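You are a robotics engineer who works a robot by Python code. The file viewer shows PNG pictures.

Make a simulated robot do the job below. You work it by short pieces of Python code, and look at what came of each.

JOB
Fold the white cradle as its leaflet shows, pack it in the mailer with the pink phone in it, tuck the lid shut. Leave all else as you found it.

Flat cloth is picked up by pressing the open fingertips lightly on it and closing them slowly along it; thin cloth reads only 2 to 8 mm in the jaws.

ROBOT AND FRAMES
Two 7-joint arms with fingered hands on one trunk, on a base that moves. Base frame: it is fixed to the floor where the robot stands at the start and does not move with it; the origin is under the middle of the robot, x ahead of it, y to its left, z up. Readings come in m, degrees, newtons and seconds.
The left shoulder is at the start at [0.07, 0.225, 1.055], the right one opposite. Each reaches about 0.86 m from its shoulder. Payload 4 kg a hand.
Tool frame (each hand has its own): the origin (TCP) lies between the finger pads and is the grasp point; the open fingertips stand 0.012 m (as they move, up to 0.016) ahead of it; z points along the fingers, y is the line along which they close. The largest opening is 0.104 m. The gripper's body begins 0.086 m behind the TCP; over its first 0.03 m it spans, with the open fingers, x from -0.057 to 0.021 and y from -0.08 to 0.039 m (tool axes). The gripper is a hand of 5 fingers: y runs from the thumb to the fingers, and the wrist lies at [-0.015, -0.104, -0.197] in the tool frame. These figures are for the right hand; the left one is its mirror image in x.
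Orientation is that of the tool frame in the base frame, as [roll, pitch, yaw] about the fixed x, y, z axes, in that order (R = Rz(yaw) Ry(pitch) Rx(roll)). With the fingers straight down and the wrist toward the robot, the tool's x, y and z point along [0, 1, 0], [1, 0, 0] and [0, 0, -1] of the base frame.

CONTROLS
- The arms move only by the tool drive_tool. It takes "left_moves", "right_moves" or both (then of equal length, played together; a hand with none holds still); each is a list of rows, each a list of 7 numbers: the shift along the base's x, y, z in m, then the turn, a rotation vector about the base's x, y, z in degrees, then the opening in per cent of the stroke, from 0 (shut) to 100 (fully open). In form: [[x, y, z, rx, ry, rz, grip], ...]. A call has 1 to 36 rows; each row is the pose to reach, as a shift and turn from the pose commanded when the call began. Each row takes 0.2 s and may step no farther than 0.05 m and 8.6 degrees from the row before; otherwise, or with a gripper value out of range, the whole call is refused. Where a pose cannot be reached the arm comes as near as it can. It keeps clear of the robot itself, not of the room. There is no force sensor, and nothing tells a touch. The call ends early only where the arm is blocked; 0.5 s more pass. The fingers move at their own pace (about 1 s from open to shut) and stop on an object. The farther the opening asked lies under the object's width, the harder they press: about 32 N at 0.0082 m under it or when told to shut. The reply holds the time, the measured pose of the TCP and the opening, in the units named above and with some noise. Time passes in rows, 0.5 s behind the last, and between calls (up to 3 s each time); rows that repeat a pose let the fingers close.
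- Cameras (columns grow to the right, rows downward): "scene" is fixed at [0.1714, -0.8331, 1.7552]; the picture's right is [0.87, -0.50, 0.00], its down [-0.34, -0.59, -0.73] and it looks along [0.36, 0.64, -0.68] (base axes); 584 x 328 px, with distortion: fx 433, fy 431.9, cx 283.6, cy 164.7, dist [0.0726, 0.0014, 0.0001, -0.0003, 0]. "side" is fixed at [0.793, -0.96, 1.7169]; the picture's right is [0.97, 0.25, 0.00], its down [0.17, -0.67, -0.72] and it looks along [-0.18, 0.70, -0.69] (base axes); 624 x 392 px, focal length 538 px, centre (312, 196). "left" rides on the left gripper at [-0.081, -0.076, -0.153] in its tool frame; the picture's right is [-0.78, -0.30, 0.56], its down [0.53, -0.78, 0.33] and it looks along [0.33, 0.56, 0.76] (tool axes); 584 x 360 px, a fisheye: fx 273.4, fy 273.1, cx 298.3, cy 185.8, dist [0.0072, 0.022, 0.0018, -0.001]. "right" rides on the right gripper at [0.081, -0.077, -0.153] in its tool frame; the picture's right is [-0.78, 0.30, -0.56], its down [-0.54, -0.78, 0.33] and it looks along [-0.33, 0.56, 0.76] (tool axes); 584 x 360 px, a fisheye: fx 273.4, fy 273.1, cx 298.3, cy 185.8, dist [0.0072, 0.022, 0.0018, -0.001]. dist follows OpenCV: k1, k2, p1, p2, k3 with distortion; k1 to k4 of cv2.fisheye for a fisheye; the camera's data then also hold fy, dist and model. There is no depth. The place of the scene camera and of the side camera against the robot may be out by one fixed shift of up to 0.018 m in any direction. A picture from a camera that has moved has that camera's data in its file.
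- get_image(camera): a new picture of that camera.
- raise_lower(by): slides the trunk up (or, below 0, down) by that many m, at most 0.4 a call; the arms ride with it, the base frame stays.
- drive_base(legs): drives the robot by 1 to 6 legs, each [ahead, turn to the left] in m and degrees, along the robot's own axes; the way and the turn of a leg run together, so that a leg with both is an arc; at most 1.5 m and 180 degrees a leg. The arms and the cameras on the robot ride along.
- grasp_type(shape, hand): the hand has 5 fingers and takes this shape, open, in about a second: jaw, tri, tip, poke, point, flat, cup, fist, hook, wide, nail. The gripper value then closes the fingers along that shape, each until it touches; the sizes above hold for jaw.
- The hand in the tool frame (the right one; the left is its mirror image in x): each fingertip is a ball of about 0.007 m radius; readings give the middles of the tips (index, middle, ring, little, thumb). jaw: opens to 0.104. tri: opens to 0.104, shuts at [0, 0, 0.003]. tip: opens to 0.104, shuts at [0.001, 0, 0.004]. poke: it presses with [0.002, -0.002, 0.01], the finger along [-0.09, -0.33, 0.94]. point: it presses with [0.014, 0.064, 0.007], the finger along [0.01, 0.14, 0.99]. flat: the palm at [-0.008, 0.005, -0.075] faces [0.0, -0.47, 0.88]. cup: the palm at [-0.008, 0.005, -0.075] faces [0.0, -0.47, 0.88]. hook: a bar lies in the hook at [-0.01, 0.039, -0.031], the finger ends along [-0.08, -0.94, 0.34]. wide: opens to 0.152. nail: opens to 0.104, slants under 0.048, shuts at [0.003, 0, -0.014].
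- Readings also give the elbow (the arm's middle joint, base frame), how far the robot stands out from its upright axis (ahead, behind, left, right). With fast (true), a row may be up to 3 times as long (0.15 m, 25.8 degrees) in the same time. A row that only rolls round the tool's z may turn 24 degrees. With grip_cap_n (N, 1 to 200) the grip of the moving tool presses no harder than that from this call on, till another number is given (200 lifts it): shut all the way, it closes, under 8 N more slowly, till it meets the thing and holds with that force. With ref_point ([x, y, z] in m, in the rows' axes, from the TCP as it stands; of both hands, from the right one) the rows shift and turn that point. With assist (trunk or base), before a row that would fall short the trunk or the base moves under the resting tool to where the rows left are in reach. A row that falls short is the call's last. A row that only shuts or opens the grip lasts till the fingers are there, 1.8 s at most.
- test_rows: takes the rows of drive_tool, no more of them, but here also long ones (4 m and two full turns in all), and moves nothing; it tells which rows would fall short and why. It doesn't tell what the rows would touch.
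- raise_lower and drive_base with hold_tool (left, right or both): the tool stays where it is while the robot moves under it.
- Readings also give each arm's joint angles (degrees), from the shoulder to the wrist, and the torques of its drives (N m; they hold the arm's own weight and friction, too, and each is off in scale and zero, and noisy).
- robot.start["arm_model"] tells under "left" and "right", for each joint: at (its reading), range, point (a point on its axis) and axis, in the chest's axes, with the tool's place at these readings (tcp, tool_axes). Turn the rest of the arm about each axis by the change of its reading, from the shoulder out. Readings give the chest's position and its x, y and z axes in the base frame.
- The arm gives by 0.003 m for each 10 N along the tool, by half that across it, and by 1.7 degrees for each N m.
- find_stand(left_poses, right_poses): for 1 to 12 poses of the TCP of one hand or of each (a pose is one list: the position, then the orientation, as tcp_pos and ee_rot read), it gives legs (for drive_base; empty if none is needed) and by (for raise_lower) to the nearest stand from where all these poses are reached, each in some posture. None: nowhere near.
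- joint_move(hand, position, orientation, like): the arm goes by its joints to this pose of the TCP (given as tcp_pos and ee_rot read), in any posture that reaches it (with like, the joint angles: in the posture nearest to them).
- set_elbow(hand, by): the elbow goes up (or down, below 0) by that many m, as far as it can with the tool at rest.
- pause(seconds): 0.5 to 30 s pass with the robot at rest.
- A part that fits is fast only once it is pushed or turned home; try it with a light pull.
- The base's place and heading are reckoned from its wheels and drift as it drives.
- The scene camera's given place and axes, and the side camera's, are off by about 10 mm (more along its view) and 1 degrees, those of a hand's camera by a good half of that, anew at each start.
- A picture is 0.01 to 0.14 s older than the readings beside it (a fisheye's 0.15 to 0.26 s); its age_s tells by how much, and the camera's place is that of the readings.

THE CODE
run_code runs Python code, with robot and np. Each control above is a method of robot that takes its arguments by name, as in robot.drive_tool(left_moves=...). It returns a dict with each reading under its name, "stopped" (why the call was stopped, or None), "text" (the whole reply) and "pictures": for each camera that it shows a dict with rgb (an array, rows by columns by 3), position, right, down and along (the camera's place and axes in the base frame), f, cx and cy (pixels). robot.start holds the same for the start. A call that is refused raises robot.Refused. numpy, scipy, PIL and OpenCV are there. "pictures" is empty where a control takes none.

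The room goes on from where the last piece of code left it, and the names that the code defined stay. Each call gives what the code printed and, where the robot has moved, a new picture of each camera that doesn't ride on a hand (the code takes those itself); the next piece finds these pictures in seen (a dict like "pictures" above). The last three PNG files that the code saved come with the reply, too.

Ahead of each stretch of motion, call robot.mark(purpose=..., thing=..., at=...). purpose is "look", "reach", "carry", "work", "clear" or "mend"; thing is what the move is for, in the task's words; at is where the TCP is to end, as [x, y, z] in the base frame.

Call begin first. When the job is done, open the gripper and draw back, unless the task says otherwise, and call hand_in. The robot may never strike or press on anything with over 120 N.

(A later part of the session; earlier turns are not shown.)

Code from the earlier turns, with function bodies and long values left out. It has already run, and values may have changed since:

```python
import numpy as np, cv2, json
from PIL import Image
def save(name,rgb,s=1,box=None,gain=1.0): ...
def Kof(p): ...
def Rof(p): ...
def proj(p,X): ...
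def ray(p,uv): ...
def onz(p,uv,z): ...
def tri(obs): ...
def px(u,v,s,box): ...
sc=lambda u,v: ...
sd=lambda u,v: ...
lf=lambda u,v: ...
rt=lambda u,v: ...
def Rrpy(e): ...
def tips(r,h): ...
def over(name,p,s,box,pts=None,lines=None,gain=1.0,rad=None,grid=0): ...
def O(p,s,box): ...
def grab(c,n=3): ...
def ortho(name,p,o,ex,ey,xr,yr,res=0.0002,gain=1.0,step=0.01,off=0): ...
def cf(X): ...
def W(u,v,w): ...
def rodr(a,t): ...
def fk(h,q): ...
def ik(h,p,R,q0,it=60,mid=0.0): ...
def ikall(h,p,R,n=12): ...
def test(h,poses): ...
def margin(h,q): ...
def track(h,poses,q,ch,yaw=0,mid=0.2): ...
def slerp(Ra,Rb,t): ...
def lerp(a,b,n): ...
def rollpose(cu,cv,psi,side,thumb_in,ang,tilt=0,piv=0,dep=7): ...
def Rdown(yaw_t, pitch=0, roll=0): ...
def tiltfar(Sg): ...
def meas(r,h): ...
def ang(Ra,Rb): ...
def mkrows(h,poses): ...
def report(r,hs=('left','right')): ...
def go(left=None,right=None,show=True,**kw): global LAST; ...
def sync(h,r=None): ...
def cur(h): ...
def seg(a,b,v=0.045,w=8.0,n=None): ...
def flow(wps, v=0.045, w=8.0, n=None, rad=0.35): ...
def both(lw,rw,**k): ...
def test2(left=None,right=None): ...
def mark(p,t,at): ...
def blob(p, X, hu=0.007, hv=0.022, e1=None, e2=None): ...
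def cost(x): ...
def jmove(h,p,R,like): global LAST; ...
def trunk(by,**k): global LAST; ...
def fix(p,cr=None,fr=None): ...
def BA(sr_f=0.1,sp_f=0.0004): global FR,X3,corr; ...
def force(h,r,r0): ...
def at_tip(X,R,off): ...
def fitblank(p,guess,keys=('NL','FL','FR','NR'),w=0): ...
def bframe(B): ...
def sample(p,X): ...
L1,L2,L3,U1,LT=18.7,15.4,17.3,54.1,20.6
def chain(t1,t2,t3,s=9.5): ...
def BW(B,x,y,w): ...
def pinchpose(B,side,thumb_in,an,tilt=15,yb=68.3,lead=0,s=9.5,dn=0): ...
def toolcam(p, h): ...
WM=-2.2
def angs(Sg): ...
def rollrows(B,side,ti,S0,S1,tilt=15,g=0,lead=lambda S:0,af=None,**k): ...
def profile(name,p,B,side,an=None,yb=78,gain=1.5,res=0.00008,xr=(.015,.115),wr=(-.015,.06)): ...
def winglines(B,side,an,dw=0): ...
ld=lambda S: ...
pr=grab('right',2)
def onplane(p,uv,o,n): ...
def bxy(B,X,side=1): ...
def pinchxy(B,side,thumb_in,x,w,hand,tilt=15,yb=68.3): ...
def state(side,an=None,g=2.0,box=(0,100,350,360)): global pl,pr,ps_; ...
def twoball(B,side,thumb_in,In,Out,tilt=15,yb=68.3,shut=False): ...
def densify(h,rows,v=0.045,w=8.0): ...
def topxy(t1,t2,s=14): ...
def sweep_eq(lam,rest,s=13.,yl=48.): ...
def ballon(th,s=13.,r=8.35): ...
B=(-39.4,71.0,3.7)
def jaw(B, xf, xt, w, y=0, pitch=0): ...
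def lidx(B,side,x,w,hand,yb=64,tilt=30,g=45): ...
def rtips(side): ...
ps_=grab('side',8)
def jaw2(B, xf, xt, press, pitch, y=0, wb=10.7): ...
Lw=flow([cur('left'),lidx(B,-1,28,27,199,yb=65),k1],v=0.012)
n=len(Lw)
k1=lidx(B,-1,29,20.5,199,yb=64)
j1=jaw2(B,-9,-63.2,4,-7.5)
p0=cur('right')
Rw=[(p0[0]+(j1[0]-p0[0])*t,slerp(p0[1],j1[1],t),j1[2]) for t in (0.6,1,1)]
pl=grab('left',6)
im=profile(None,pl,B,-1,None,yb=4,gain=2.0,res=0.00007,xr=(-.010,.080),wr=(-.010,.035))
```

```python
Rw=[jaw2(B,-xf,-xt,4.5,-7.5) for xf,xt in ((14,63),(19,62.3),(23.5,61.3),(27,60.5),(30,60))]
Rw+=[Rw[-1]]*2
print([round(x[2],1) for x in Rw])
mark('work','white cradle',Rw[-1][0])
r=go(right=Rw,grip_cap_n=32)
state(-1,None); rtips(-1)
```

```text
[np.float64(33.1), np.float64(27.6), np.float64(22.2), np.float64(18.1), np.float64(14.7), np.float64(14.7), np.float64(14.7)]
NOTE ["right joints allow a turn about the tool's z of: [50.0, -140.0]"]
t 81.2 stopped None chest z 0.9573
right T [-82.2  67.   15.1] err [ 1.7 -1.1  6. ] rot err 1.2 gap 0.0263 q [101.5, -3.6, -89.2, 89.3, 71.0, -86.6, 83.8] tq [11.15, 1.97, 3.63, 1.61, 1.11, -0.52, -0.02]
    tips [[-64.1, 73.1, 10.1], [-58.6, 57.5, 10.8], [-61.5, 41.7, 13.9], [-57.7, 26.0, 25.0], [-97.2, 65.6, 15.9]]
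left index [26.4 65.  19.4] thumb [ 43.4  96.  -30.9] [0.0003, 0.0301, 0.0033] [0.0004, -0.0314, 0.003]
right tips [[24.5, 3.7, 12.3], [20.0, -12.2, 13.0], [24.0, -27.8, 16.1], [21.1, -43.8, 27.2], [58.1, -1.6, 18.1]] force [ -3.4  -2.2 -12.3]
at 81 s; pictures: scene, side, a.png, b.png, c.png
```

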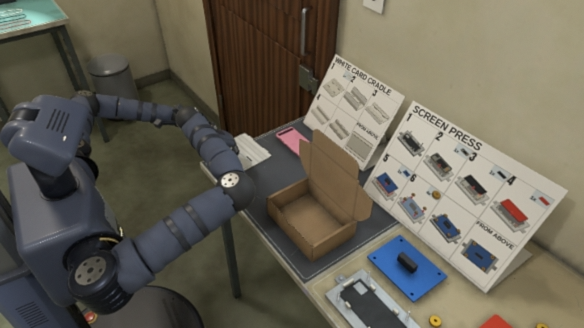

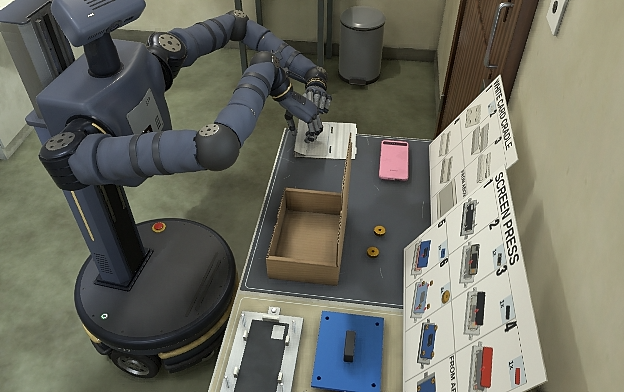

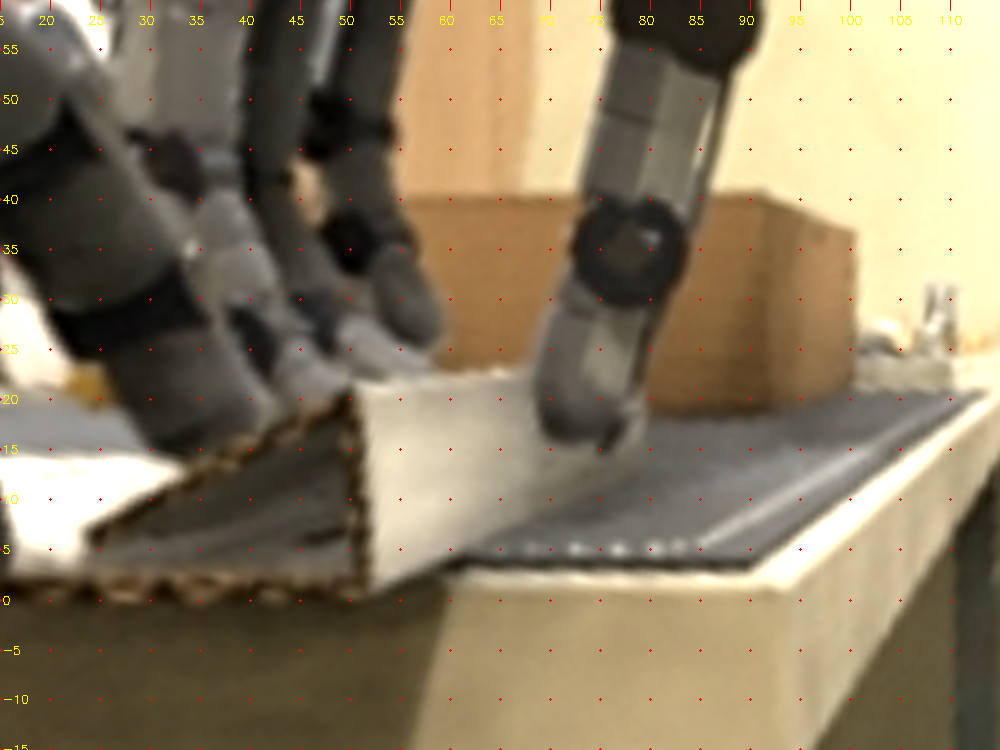

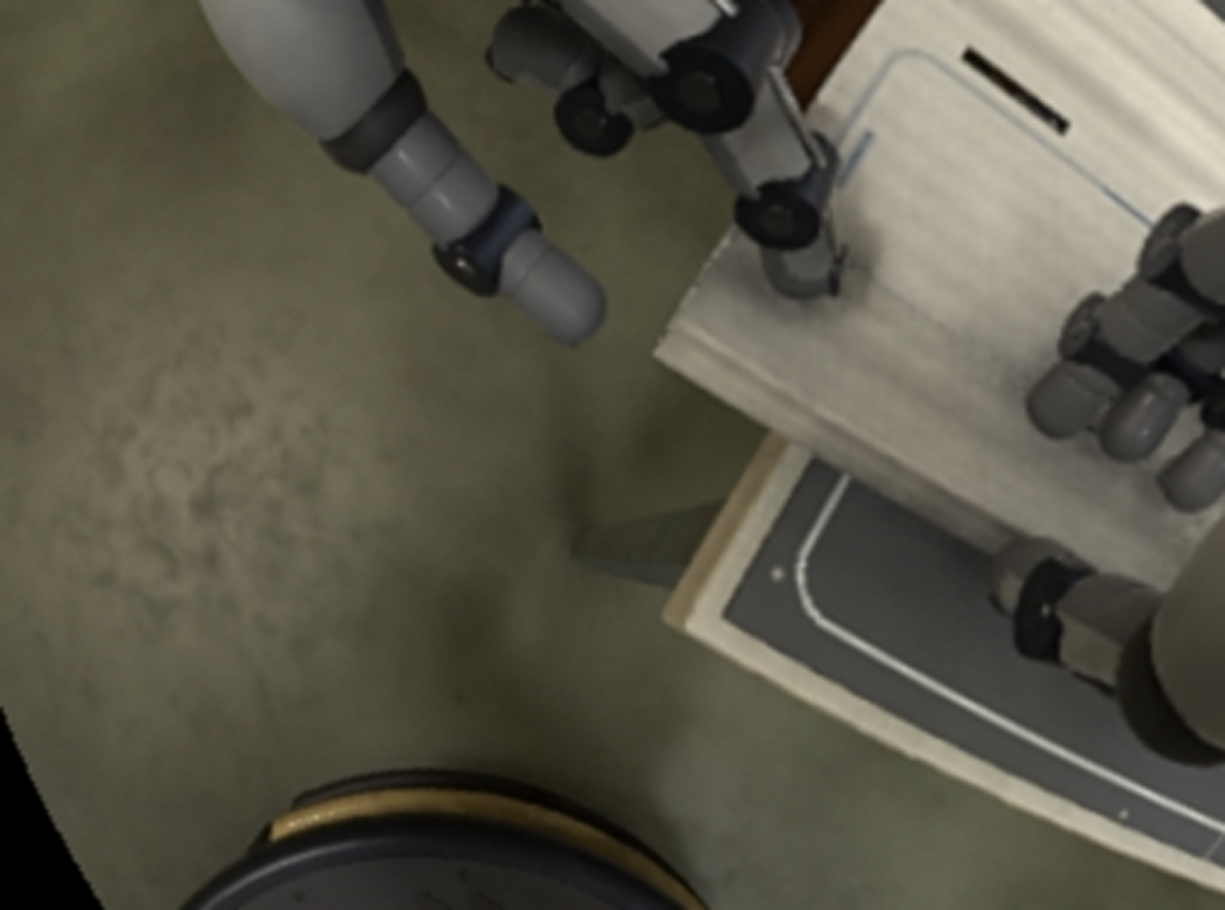

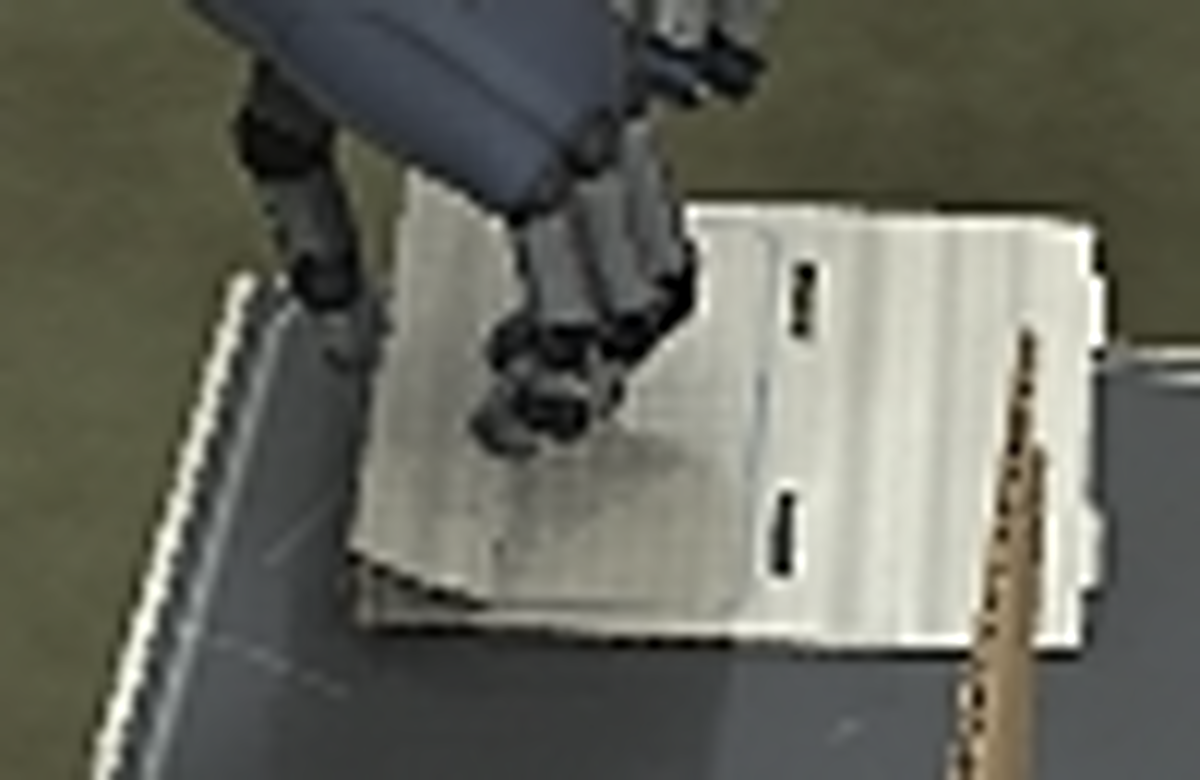

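```python
o,a,b=bframe(B)
i1=ortho(None,fix(ps_),BW(B,0,0,-0.5),a,b,(-.07,.12),(-.09,.09),res=0.00025,gain=1.0,step=.01)
i2=ortho(None,fix(pr),BW(B,0,0,-0.5),a,b,(-.07,.12),(-.09,.09),res=0.00025,gain=1.2,step=.01)
Image.fromarray(np.hstack([i1,i2])).save('a.png')
```

```text
at 81 s; pictures: a.png
```

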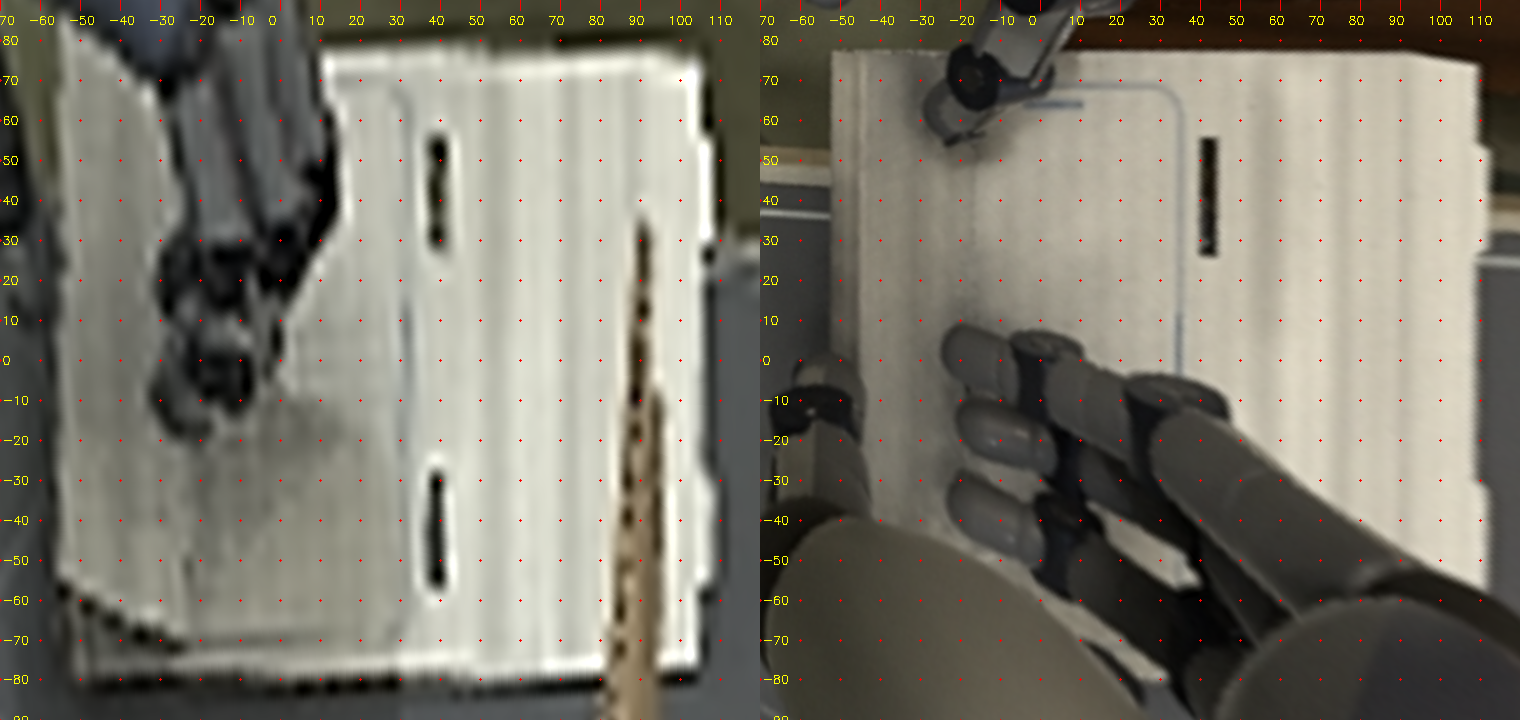

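```python
B=(-36.4,70.2,3.7)
print(L1,L2,L3,LT,U1)
def sdist(P,A,Bq):
    d=Bq-A; t=np.clip((P-A)@d/(d@d),0,1); return np.linalg.norm(P-A-t*d)
for lam in (0,0.2,0.4,0.6,0.8,1.0,1.2,1.4,1.6,1.8):
    th=sweep_eq(lam,(47,77,0),s=10); c=chain(*th); bl=ballon(th,s=10)
    best=max(((min(w-2.85,sdist(np.array([x,w]),c[0],c[1])-2.85,sdist(np.array([x,w]),c[1],c[2])-1.35,sdist(np.array([x,w]),c[2],c[4])-1.35)-7,x,w) for x in np.arange(40,52,.5) for w in np.arange(8,min(c[2][1],18),.5)))
    print(lam,th.round(0),'c2',c[1].round(1),'c3',c[2].round(1),'tab',c[4].round(1),'ball',bl.round(1),'mandrel',np.round(best,1))
def lthumb(B,side,x,w,hand,yb=71,tilt=22,g=45):
    p,R,_=lidx(B,side,x,w,hand,yb,tilt,g)
    return (BW(B,side*x,yb,w+WM)-R@np.array([0,-(.0075+.00052*g),.003]),R,g)
for args in ((47,-10,199,95,26),(47,12,199,93,22),(47,12,199,71,22),(44,22,199,71,22)):
    P=lthumb(B,-1,*args); print(args,bxy(B,P[0]+P[1]@np.array([0,.031,.003]),-1)); test2([P])
```

```text
18.7 15.4 17.3 20.6 54.1
0 [47. 77.  0.] c2 [66.9 13.7] c3 [58.2 26.4] tab [46.7 43.5] ball [59.6 39.4] mandrel [ 7.6 44.5 17.5]
0.2 [52. 82.  2.] c2 [65.5 14.8] c3 [54.7 25.8] tab [39.7 40. ] ball [53.2 38.7] mandrel [ 7.6 40.  17.5]
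0.4 [57. 87.  4.] c2 [64.3 15.7] c3 [51.8 24.7] tab [34.3 35.6] ball [47.7 37.1] mandrel [ 5.6 40.  15.5]
0.6 [61. 92.  6.] c2 [63.3 16.3] c3 [49.6 23.3] tab [30.4 30.8] ball [43.3 34.7] mandrel [ 3.8 40.  14. ]
0.8 [63. 97.  8.] c2 [62.5 16.7] c3 [48.  21.8] tab [27.8 26. ] ball [39.9 32. ] mandrel [ 2.4 40.  12.5]
1.0 [ 65. 102.  10.] c2 [62. 17.] c3 [46.9 20.4] tab [26.4 21.3] ball [37.4 29.2] mandrel [ 1.2 43.5 11. ]
1.2 [ 66. 107.  12.] c2 [61.7 17.1] c3 [46.4 18.9] tab [25.8 17. ] ball [35.6 26.3] mandrel [ 0.2 47.5 10. ]
1.4 [ 67. 112.  14.] c2 [61.5 17.2] c3 [46.1 17.6] tab [26.  13.1] ball [34.6 23.6] mandrel [-0.3 47.5  9.5]
1.6 [ 66. 117.  16.] c2 [61.6 17.1] c3 [46.2 16.3] tab [26.7  9.6] ball [34.  20.9] mandrel [-1. 48.  9.]
1.8 [ 66. 121.  18.] c2 [61.8 17.1] c3 [46.5 15.1] tab [27.8  6.4] ball [33.9 18.4] mandrel [-1.5 48.5  8.5]
(47, -10, 199, 95, 26) [28.9 67.9 42.6]
1 rows: every row is in reach
(47, 12, 199, 93, 22) [28.3 69.8 66.3]
1 rows: every row is in reach
(47, 12, 199, 71, 22) [28.3 47.8 66.3]
1 rows: every row is in reach
(44, 22, 199, 71, 22) [25.3 47.8 76.3]
1 rows: every row is in reach
at 81 s; pictures: scene, side
```

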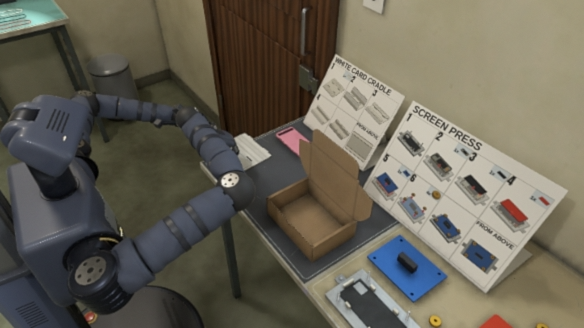

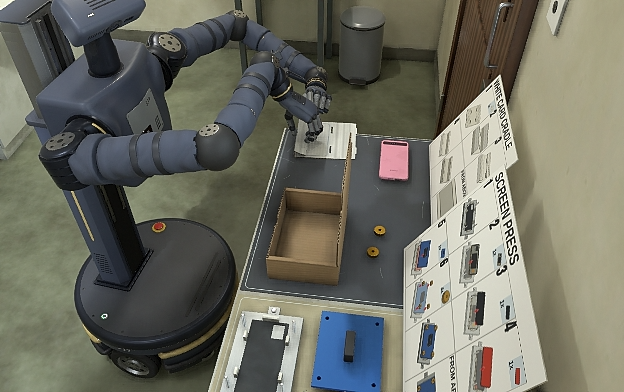

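```python
p0=cur('right')
Rw=[jaw2(B,-xf,-xt,0,-7.5,y=y,wb=wb) for xf,xt,y,wb in ((27.5,63,0,11),(31,69,0,16),(34,73,2,22),(36,76,4,28),(39,79,6,32.5))]
Rw+=[Rw[-1]]
Lw=flow([cur('left'),lthumb(B,-1,47,-6,199,96,25)],n=5)
print(len(Lw),[round(x[2]) for x in Rw])
if test2(Lw,Rw):
    mark('mend','white cradle',Rw[-1][0])
    r=go(left=Lw,right=Rw)
    state(-1,(63,97,8)); rtips(-1)
```

```text
5 [20, 22, 23, 24, 24, 24]
6 rows: every row is in reach
NOTE ["left joints allow a turn about the tool's z of: [270.0, -50.0]", "right joints allow a turn about the tool's z of: [50.0, -140.0]"]
t 83.3 stopped None chest z 0.9569
left T [-79.4 153.8  18.1] err [-0.1  0.6 -1.4] rot err 0.3 gap 0.0478 q [57.0, 76.0, -76.5, 95.0, 13.3, 63.1, 82.7] tq [8.54, 8.62, 7.18, 1.56, 1.18, 0.52, -0.02]
    tips [[-69.7, 138.6, 42.4], [-69.5, 198.7, 31.5], [-53.7, 207.9, 25.1], [-42.1, 216.2, 23.3], [-89.3, 163.9, -10.1]]
right T [-94.8  72.7  35.3] err [ 0.4  0.3 -0.8] rot err 0.2 gap 0.0245 q [103.2, -4.2, -86.7, 89.4, 73.8, -89.4, 84.0] tq [15.71, 2.21, 7.05, -0.43, -0.7, 0.06, -0.04]
    tips [[-76.8, 79.5, 29.4], [-74.4, 62.4, 29.3], [-71.7, 46.7, 32.8], [-68.5, 31.1, 44.6], [-115.8, 71.4, 34.7]]
left index [28.9 70.4 44.6] thumb [46.8 96.9 -7.9] [0.0003, 0.0301, 0.0033] [0.0004, -0.0314, 0.003]
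right tips [[39.8, 11.9, 31.6], [38.4, -5.4, 31.5], [36.8, -21.2, 35.0], [34.6, -37.0, 46.8], [79.1, 6.4, 36.9]] force [ 1.1 -0.7 -2.5]
at 83 s; pictures: scene, side, a.png, b.png, c.png
```

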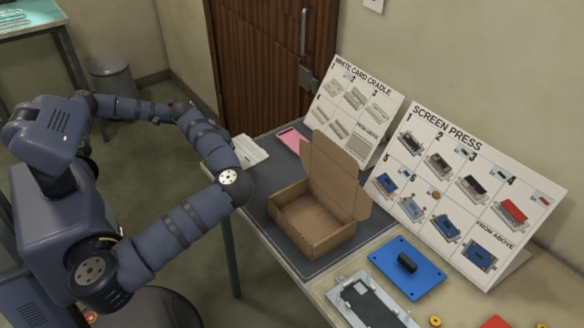

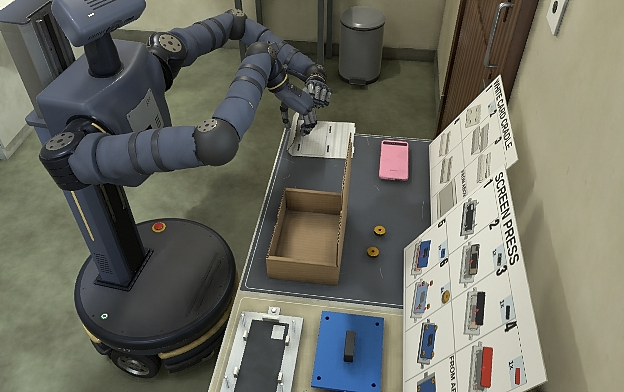

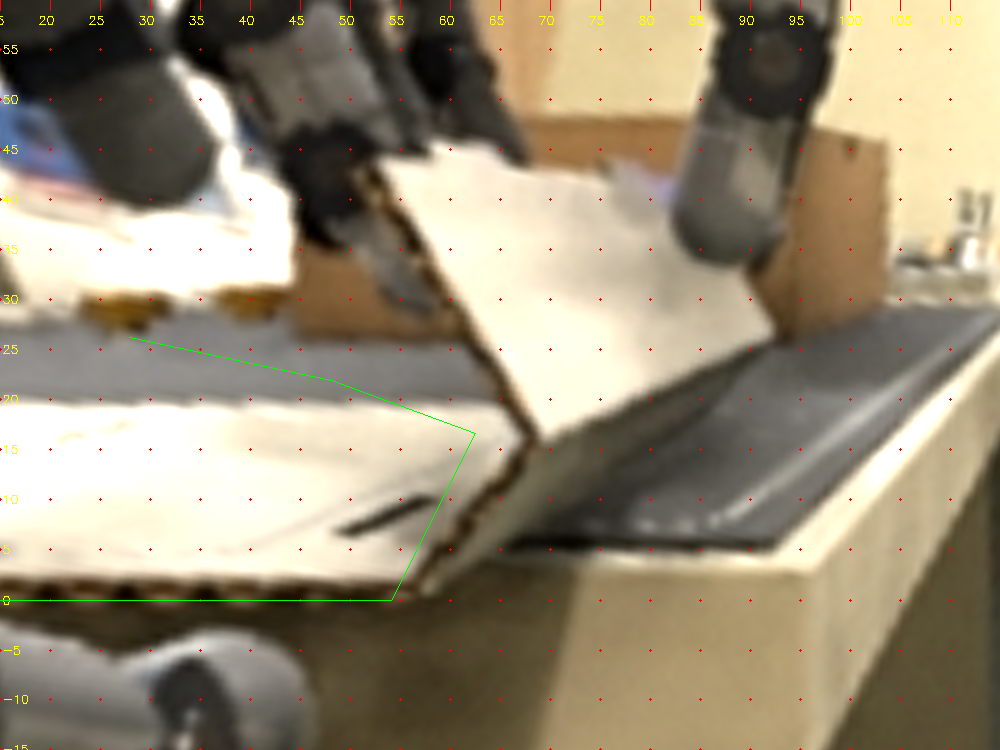

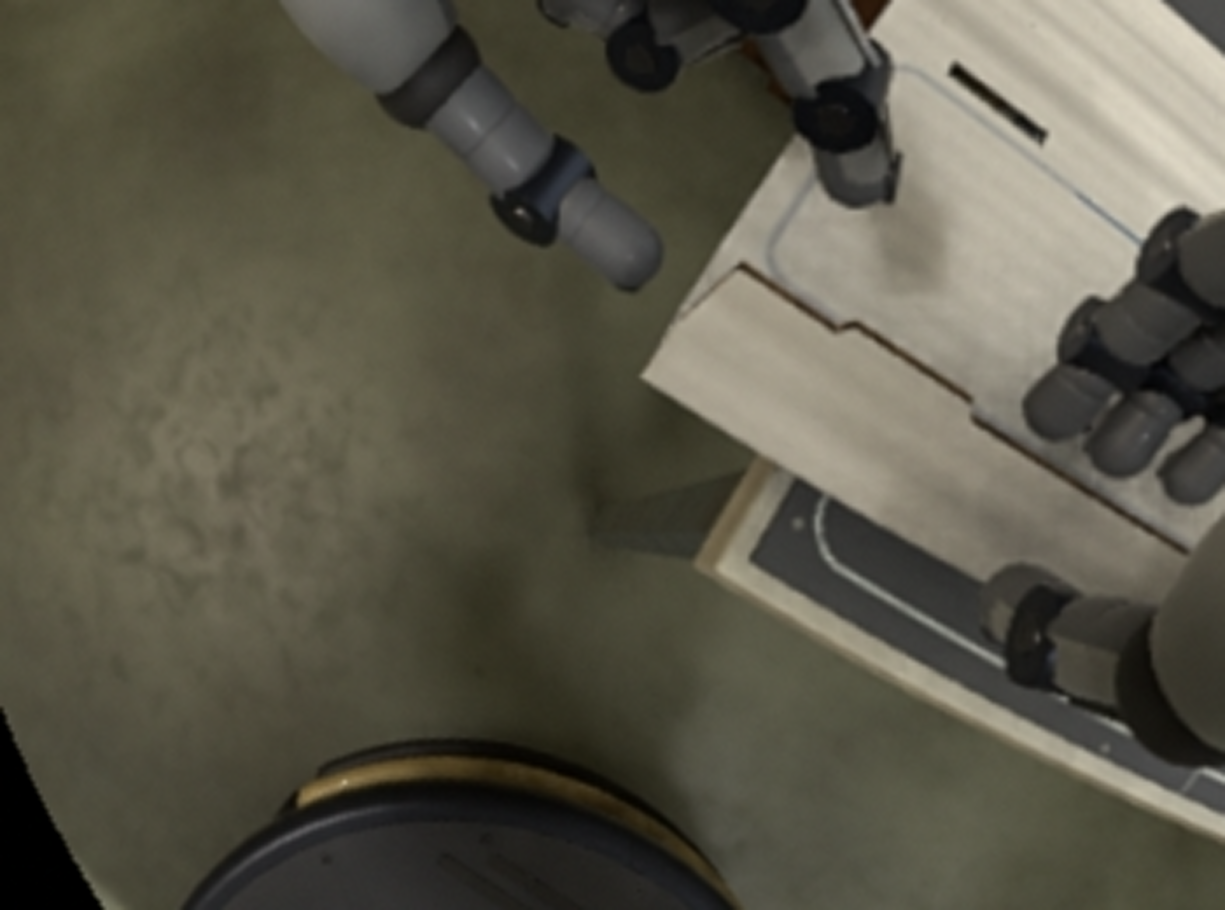

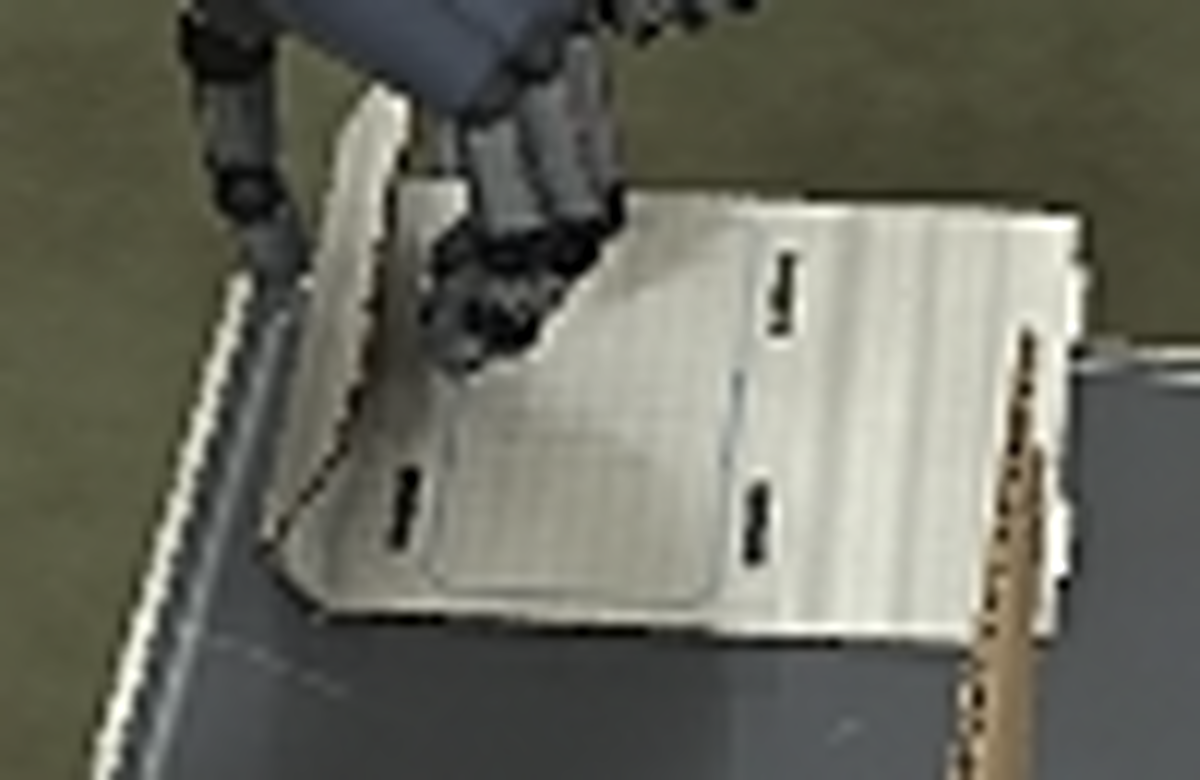

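```python
ps_=grab('side',4); pr=grab('right',3)
o,a,b=bframe(B)
i1=ortho(None,fix(ps_),BW(B,0,0,-0.5),a,b,(-.08,.11),(-.09,.09),res=0.00025,gain=1.0,step=.01)
i2=ortho(None,fix(pr),BW(B,0,0,-0.5),a,b,(-.08,.11),(-.09,.09),res=0.00025,gain=1.2,step=.01)
Image.fromarray(np.hstack([i1,i2])).save('a.png')
print(fitblank(ps_,(B[0]-8,B[1]+3,B[2]),keys=('FL','FR','NR'),w=-0.5))
print(bxy(B,blob(pr,BW(B,34,45,-0.5),e1=a,e2=b)[1]))

from scipy.optimize import minimize
import math
class Sim:
    # planar model of one wing (x outward, w up, mm); bodies: 'in' digit inside, 'out' digit outside
    def __init__(s,rest,side=-1,mu=0.35,mum=0.6,pin=5,k=100.,yl=47,slot=True):
        s.rest=np.radians(np.array(rest,float)); s.k=k; s.yl=math.radians(yl); s.mu=mu; s.mum=mum; s.pin=pin; s.side=side; s.slot=slot
        s.q=np.zeros(12); s.q[1:4]=s.rest*10; s.prev=None; s.log=[]
    def pts(s,q):
        a1=q[1]/10; a2=a1+q[2]/10; a3=a2+q[3]/10
        p1=(U1+q[0],0.); p2=(p1[0]+L1*math.cos(a1),L1*math.sin(a1)); p3=(p2[0]+L2*math.cos(a2),p2[1]+L2*math.sin(a2))
        c,sn=math.cos(a3),math.sin(a3)
        return [(q[0]-60,0.),p1,p2,p3,(p3[0]+(L3-1.2)*c,p3[1]+(L3-1.2)*sn),(p3[0]+(LT-1.2)*c,p3[1]+(LT-1.2)*sn)]
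    def digits(s,q,cmd):
        # cmd: TCP x,w, pitch(deg; >0 = outer digit higher), half distance of the ball centres, left ball or None
        X,Wz,pt,h,lb=cmd; t=math.radians(pt); u=(math.cos(t),math.sin(t)); z=(math.sin(t),-math.cos(t)); out=[]
        for sg,i in ((-1,6),(1,8)):
            fing=(sg==-1)==(s.side==-1)
            yy=sg*h+q[i]; zz=3.2+q[i+1]; c=(X+q[4]+u[0]*yy+z[0]*zz,Wz+q[5]+u[1]*yy+z[1]*zz)
            al=math.radians((52-0.6*(abs(yy)-7.5)) if fing else (30-0.6*(abs(yy)-7.5)))
            d=lambda A:(z[0]*math.cos(A)-sg*u[0]*math.sin(A),z[1]*math.cos(A)-sg*u[1]*math.sin(A))
            D=d(al); N=d(al-math.radians(53))
            for m in (0,5,10,15,20): out.append((c[0]-m*D[0],c[1]-m*D[1],7.))
            out.append((c[0]+8.2*N[0],c[1]+8.2*N[1],0.8))
        if lb is not None: out.append((lb[0]+q[10],lb[1]+q[11],7.))
        return out
    def contacts(s,q,cmd):
        P=s.pts(q); res={}
        for j,(cx,cz,r) in enumerate(s.digits(q,cmd)):
            for i in range(4):
                A=P[i]; Bq=P[i+1]; dx=Bq[0]-A[0]; dz=Bq[1]-A[1]; L=math.hypot(dx,dz); t=((cx-A[0])*dx+(cz-A[1])*dz)/L
                tt=min(max(t,0),L); d=math.hypot(cx-A[0]-dx*tt/L,cz-A[1]-dz*tt/L); pen=r+1.35-d
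                if pen>-1.5: res[(j,i)]=(pen,t)
            if j<12 and cz-r<0: res[(j,'m')]=(r-1.35-cz,cx)
        for i in (2,3,4):
            if P[i][1]<1 : res[('t',i)]=(-P[i][1],P[i][0])
        xt=P[5][0]-q[0]
        if xt<U1 and P[5][1]<4:
            if s.slot and 36.7<xt<41.4: res[('tab',0)]=(2.7-min(math.hypot(xt-36.7+0,P[5][1]-0),math.hypot(41.4-xt,P[5][1]))*1.0-0.7,xt)
            else: res[('tab',0)]=(2.7-P[5][1],xt)
        return res
    def step(s,cmd,KC=40.):
        q0=s.q.copy(); c0=s.prev or {}; Nf={k_:KC*v[0] for k_,v in c0.items() if v[0]>0}
        down=max(0,-(s.q[5]*-3.3))+s.pin
        Kd=np.array([0,0,0,0,6,3.3,3.7,5,3.2,6,1,1.]) if s.side==-1 else np.array([0,0,0,0,6,3.3,3.2,6,3.7,5,1,1.])
        def E(q):
            e=0.5*(Kd*q*q).sum()+0.002*((q-q0)**2).sum()
            for i in range(3):
                d=abs(q[1+i]/10-s.rest[i]); e+=0.5*s.k*d*d if d<s.yl else s.k*s.yl*(d-0.5*s.yl)
            e+=s.mum*down*math.sqrt((q[0]-q0[0])**2+0.002)
            for k_,(pen,t) in s.contacts(q,cmd).items():
                if pen>0: e+=0.5*KC*pen*pen
                if k_ in Nf and k_[0]!='t': e+=s.mu*Nf[k_]*math.sqrt((t-c0[k_][1])**2+0.002)
            return e
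        s.q=minimize(E,q0,method='BFGS',options=dict(maxiter=60,gtol=0.02)).x
        th=s.q[1:4]/10; s.rest=np.clip(s.rest,th-s.yl,th+s.yl); s.prev=s.contacts(s.q,cmd); s.cmd=cmd
    def run(s,wps,ds=0.8):
        for A,Bq in zip(wps,wps[1:]):
            lb=A[4] is not None and Bq[4] is not None
            n=int(max(abs(Bq[0]-A[0])+abs(Bq[3]-A[3]),abs(Bq[1]-A[1]),abs(Bq[2]-A[2])*0.4,np.linalg.norm(np.subtract(A[4],Bq[4])) if lb else 0)/ds)+1
            for t in np.arange(1,n+1)/n:
                s.step(tuple(A[i]+(Bq[i]-A[i])*t for i in range(4))+((tuple(np.add(A[4],np.subtract(Bq[4],A[4])*t)) if lb else None),))
            s.log.append((s.pts(s.q),s.digits(s.q,s.cmd)))
            print('th',np.degrees(s.q[1:4]/10).round(0),'rest',np.degrees(s.rest).round(0),'shift %.1f'%s.q[0],'tab',np.round(np.subtract(s.pts(s.q)[5],(s.q[0],0)),1),'F',(s.q[4:6]*[6,3.3]).round(1),{k_:round(40*v[0]) for k_,v in s.prev.items() if v[0]>0.02})
    def draw(s,name,sc=3.6):
        ims=[]
        for P,D in s.log:
            im=np.full((230,400,3),255,np.uint8); f=lambda p:(int((p[0]-5)*sc),int(205-p[1]*sc))
            for c in D: cv2.circle(im,f(c),int(c[2]*sc),(120,120,160),-1)
            cv2.polylines(im,[np.array([f(p) for p in P])],False,(180,120,40),int(2.7*sc)); cv2.line(im,f((0,-1.4)),f((130,-1.4)),(0,0,0),1); ims.append(im)
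        while len(ims)%4: ims.append(np.full((230,400,3),255,np.uint8))
        Image.fromarray(np.vstack([np.hstack(ims[i:i+4]) for i in range(0,len(ims),4)])).save(name)
def C(pin_,pout,lb=None):
    # command from the two ball centres (inner, outer)
    d=np.subtract(pout,pin_); t=math.atan2(d[1],d[0]); m=np.add(pin_,pout)/2
    return (m[0]-3.2*math.sin(t),m[1]+3.2*math.cos(t),math.degrees(t),np.linalg.norm(d)/2,lb)
import time; t0=time.time()
S=Sim((50,70,0))
S.run([C((35,31.5),(74,37)),C((52,24),(74,35)),C((66,18),(84,30)),C((76,11),(94,22)),C((78,3),(96,13)),C((79,1),(91,9)),C((80,0),(88,7))])
S.draw('b.png'); print(time.time()-t0)
```

```text
slots [[-7.6, 117.0], [-4.1, 33.3], [-81.8, 30.5]] res 0.41
(np.float64(-44.71905466458409), np.float64(73.80438164156666), np.float64(2.1940034456915214))
[32.9 44.7  1.7]
th [48. 69.  0.] rest [50. 70.  0.] shift 0.0 tab [50.5 44.9] F [-0.1 -0. ] {}
th [23. 60.  4.] rest [50. 70.  0.] shift 0.4 tab [74.2 41.9] F [-2.8  0.6] {(0, 2): 3}
th [ 2. 67. 14.] rest [49. 70.  0.] shift 4.9 tab [80.3 34.4] F [-5.2  3.9] {(0, 2): 5, (5, 2): 3, (8, 3): 2}
th [-1. 69. 14.] rest [46. 70.  0.] shift 6.5 tab [80.8 33.4] F [-8.5 13.1] {(0, 2): 10, (5, 1): 4, (5, 2): 3, (9, 3): 2, ('t', 2): 8}
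th [-1. 76. 20.] rest [46. 70.  0.] shift 6.9 tab [75.  33.9] F [-8.7 16.8] {(0, 2): 14, (5, 1): 12, (5, 2): 5, (6, 2): 2, (6, 3): 2, (7, 3): 2, (8, 3): 2, (9, 3): 2, ('t', 2): 10}
th [ 3. 85. 16.] rest [46. 70.  0.] shift 7.5 tab [68.8 35.1] F [-10.4  21.2] {(0, 2): 15, (3, 0): 4, (4, 0): 15, (5, 1): 8, (7, 2): 2, (7, 3): 9, (8, 3): 2}
5.877946615219116
at 83 s; pictures: a.png, b.png
```

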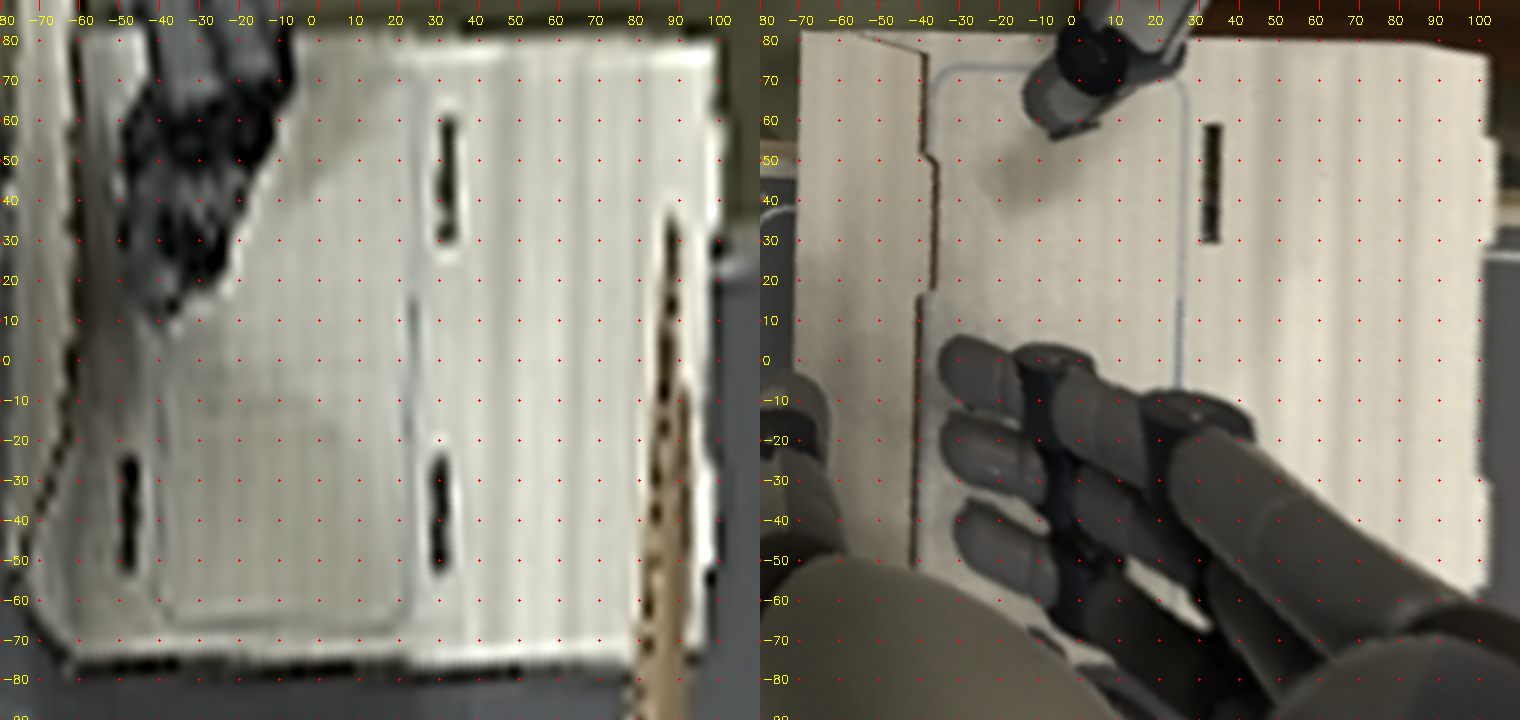

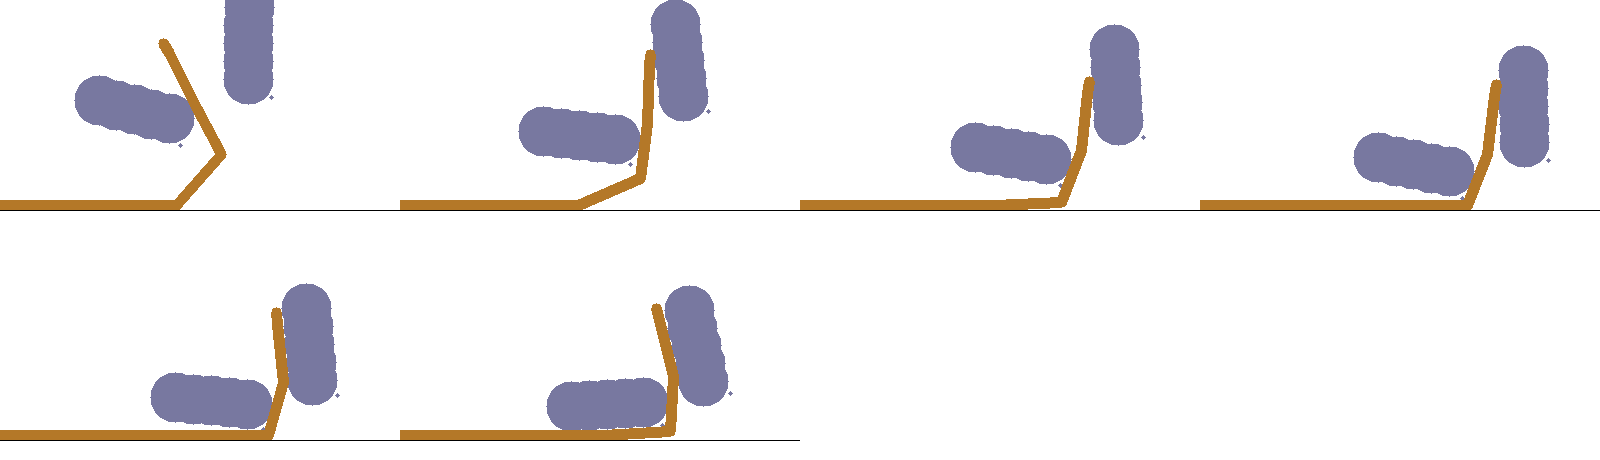

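```python
class Sim2(Sim):
    def __init__(s,*a,kl=1.0,**k):
        super().__init__(*a,**k); s.q=np.append(s.q,0.); s.kl=kl; s.nt=0
    def pts(s,q):
        a1=q[1]/10+q[12]/159; a2=a1+q[2]/10; a3=a2+q[3]/10
        p1=(U1+q[0],q[12]); p2=(p1[0]+L1*math.cos(a1),p1[1]+L1*math.sin(a1)); p3=(p2[0]+L2*math.cos(a2),p2[1]+L2*math.sin(a2))
        c,sn=math.cos(a3),math.sin(a3)
        return [(q[0]-105,0.),p1,p2,p3,(p3[0]+(L3-1.2)*c,p3[1]+(L3-1.2)*sn),(p3[0]+(LT-1.2)*c,p3[1]+(LT-1.2)*sn)]
    def contacts(s,q,cmd):
        P=s.pts(q); res={}
        for j,(cx,cz,r) in enumerate(s.digits(q,cmd)):
            for i in range(4):
                A=P[i]; Bq=P[i+1]; dx=Bq[0]-A[0]; dz=Bq[1]-A[1]; L=math.hypot(dx,dz); t=((cx-A[0])*dx+(cz-A[1])*dz)/L
                tt=min(max(t,0),L); d=math.hypot(cx-A[0]-dx*tt/L,cz-A[1]-dz*tt/L); pen=r+1.35-d+(1.3 if (j==12 and i==0) else 0)
                if pen>-1.5: res[(j,i)]=(pen,t)
            if j<12 and cz-r<0: res[(j,'m')]=(r-1.35-cz,cx)
        for i in (1,2,3,4):
            if P[i][1]<1 : res[('t',i)]=(-P[i][1],P[i][0])
        xt=P[5][0]-q[0]; wt=P[5][1]-q[12]*(xt+105)/159
        if xt<U1 and wt<4:
            if s.slot and 36.7<xt<41.4: res[('tab',0)]=(2.0-min(math.hypot(xt-36.7,max(wt-0.7,0)),math.hypot(41.4-xt,max(wt-0.7,0))),xt)
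            else: res[('tab',0)]=(2.7-wt,xt)
        return res
    def step(s,cmd,KC=40.):
        q0=s.q.copy(); c0=s.prev or {}; Nf={k_:KC*v[0] for k_,v in c0.items() if v[0]>0}
        down=max(0.15,s.q[5]*3.3+s.q[11]*s.kl+s.pin)
        Kd=np.array([0,0,0,0,6,3.3,3.7,5,3.2,6,s.kl*.6,s.kl,0]) if s.side==-1 else np.array([0,0,0,0,6,3.3,3.2,6,3.7,5,s.kl*.6,s.kl,0])
        def E(q):
            e=0.5*(Kd*q*q).sum()+0.002*((q-q0)**2).sum()+(0.1+s.pin*0.8)*q[12]
            for i in range(3):
                d=abs(q[1+i]/10-s.rest[i]); e+=0.5*s.k*d*d if d<s.yl else s.k*s.yl*(d-0.5*s.yl)
            e+=s.mum*down*math.sqrt((q[0]-q0[0])**2+0.002)
            for k_,(pen,t) in s.contacts(q,cmd).items():
                if pen>0: e+=0.5*KC*pen*pen
                if k_ in Nf and k_[0]!='t': e+=s.mu*Nf[k_]*math.sqrt((t-c0[k_][1])**2+0.002)
            return e
        s.q=minimize(E,q0,method='BFGS',options=dict(maxiter=80,gtol=0.02)).x
        th=s.q[1:4]/10; s.rest=np.clip(s.rest,th-s.yl,th+s.yl); s.prev=s.contacts(s.q,cmd); s.cmd=cmd
    def run(s,wps,ds=0.8):
        for A,Bq in zip(wps,wps[1:]):
            lb=A[4] is not None and Bq[4] is not None
            n=int(max(abs(Bq[0]-A[0])+abs(Bq[3]-A[3]),abs(Bq[1]-A[1]),abs(Bq[2]-A[2])*0.4,np.linalg.norm(np.subtract(A[4],Bq[4])) if lb else 0)/ds)+1
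            for t in np.arange(1,n+1)/n:
                s.step(tuple(A[i]+(Bq[i]-A[i])*t for i in range(4))+((tuple(np.add(A[4],np.subtract(Bq[4],A[4])*t)) if lb else None),))
            s.log.append((s.pts(s.q),s.digits(s.q,s.cmd)))
            print('th',np.degrees(s.q[1:4]/10).round(0),'rest',np.degrees(s.rest).round(0),'sh %.1f lift %.1f'%(s.q[0],s.q[12]),'tab',np.round(np.subtract(s.pts(s.q)[5],(s.q[0],0)),1),'F',(s.q[4:6]*[6,3.3]).round(1),'FL',(s.q[10:12]*[.6,1]*s.kl).round(1),{k_:round(40*v[0]) for k_,v in s.prev.items() if v[0]>0.02})
m=(46,14)
S=Sim2((50,70,0),pin=0)
S.run([C((66,48),(110,52),m),C((50,38),(94,42),m),C((38,29),(84,33),m),C((30,21),(78,26),m),C((24,12),(70,19),m),C((23,4),(64,11),m),C((27,3),(61,9),(46,17)),C((32,2),(59,8),(46,18)),C((35,2),(58,8),(46,18))])
S.draw('b.png')
```

```text
th [53. 75.  3.] rest [50. 70.  0.] sh -8.5 lift -0.0 tab [42.8 41.6] F [0.2 0.3] FL [-0.2  0.1] {}
th [71. 93. -0.] rest [50. 70.  0.] sh -8.3 lift -0.1 tab [26.7 26.9] F [1.7 5.4] FL [-2.9 -2. ] {(5, 2): 4, (5, 3): 2, (12, 1): 3, (12, 2): 4, ('t', 1): 3}
th [86. 99. 24.] rest [50. 70.  0.] sh 0.1 lift 1.0 tab [23.1  9.1] F [-0.5  3.6] FL [ 0.3 -3.4] {(5, 3): 3, (12, 1): 1, (12, 2): 4}
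th [51. 70.  0.] rest [50. 70.  0.] sh -2.9 lift -0.0 tab [48.3 44.5] F [0.1 0. ] FL [ 0.  -0.2] {}
th [64. 69. -0.] rest [50. 70.  0.] sh -5.7 lift -0.2 tab [38.6 42. ] F [ 1.5 11.6] FL [-0.  0.] {(5, 0): 12, (6, 1): 1, (6, 2): 1, ('t', 1): 10}
th [70. 64. -0.] rest [50. 70.  0.] sh -5.6 lift -0.3 tab [36.2 42.4] F [-0.9 13.5] FL [-0.8 -1.2] {(5, 0): 14, (6, 1): 4, (12, 2): 1, ('t', 1): 10}
th [74. 60. -0.] rest [50. 70.  0.] sh -5.6 lift -0.3 tab [34.9 42.5] F [ 0.6 15.5] FL [-1.5 -1.8] {(5, 0): 15, (6, 1): 4, (12, 2): 2, ('t', 1): 12}
th [76. 60. -0.] rest [50. 70.  0.] sh -5.6 lift -0.3 tab [33.4 42. ] F [ 1.5 15.5] FL [-1.9 -1.9] {(5, 0): 15, (6, 1): 4, (7, 1): 1, (7, 2): 1, (12, 2): 3, ('t', 1): 12}
at 83 s; pictures: b.png
```

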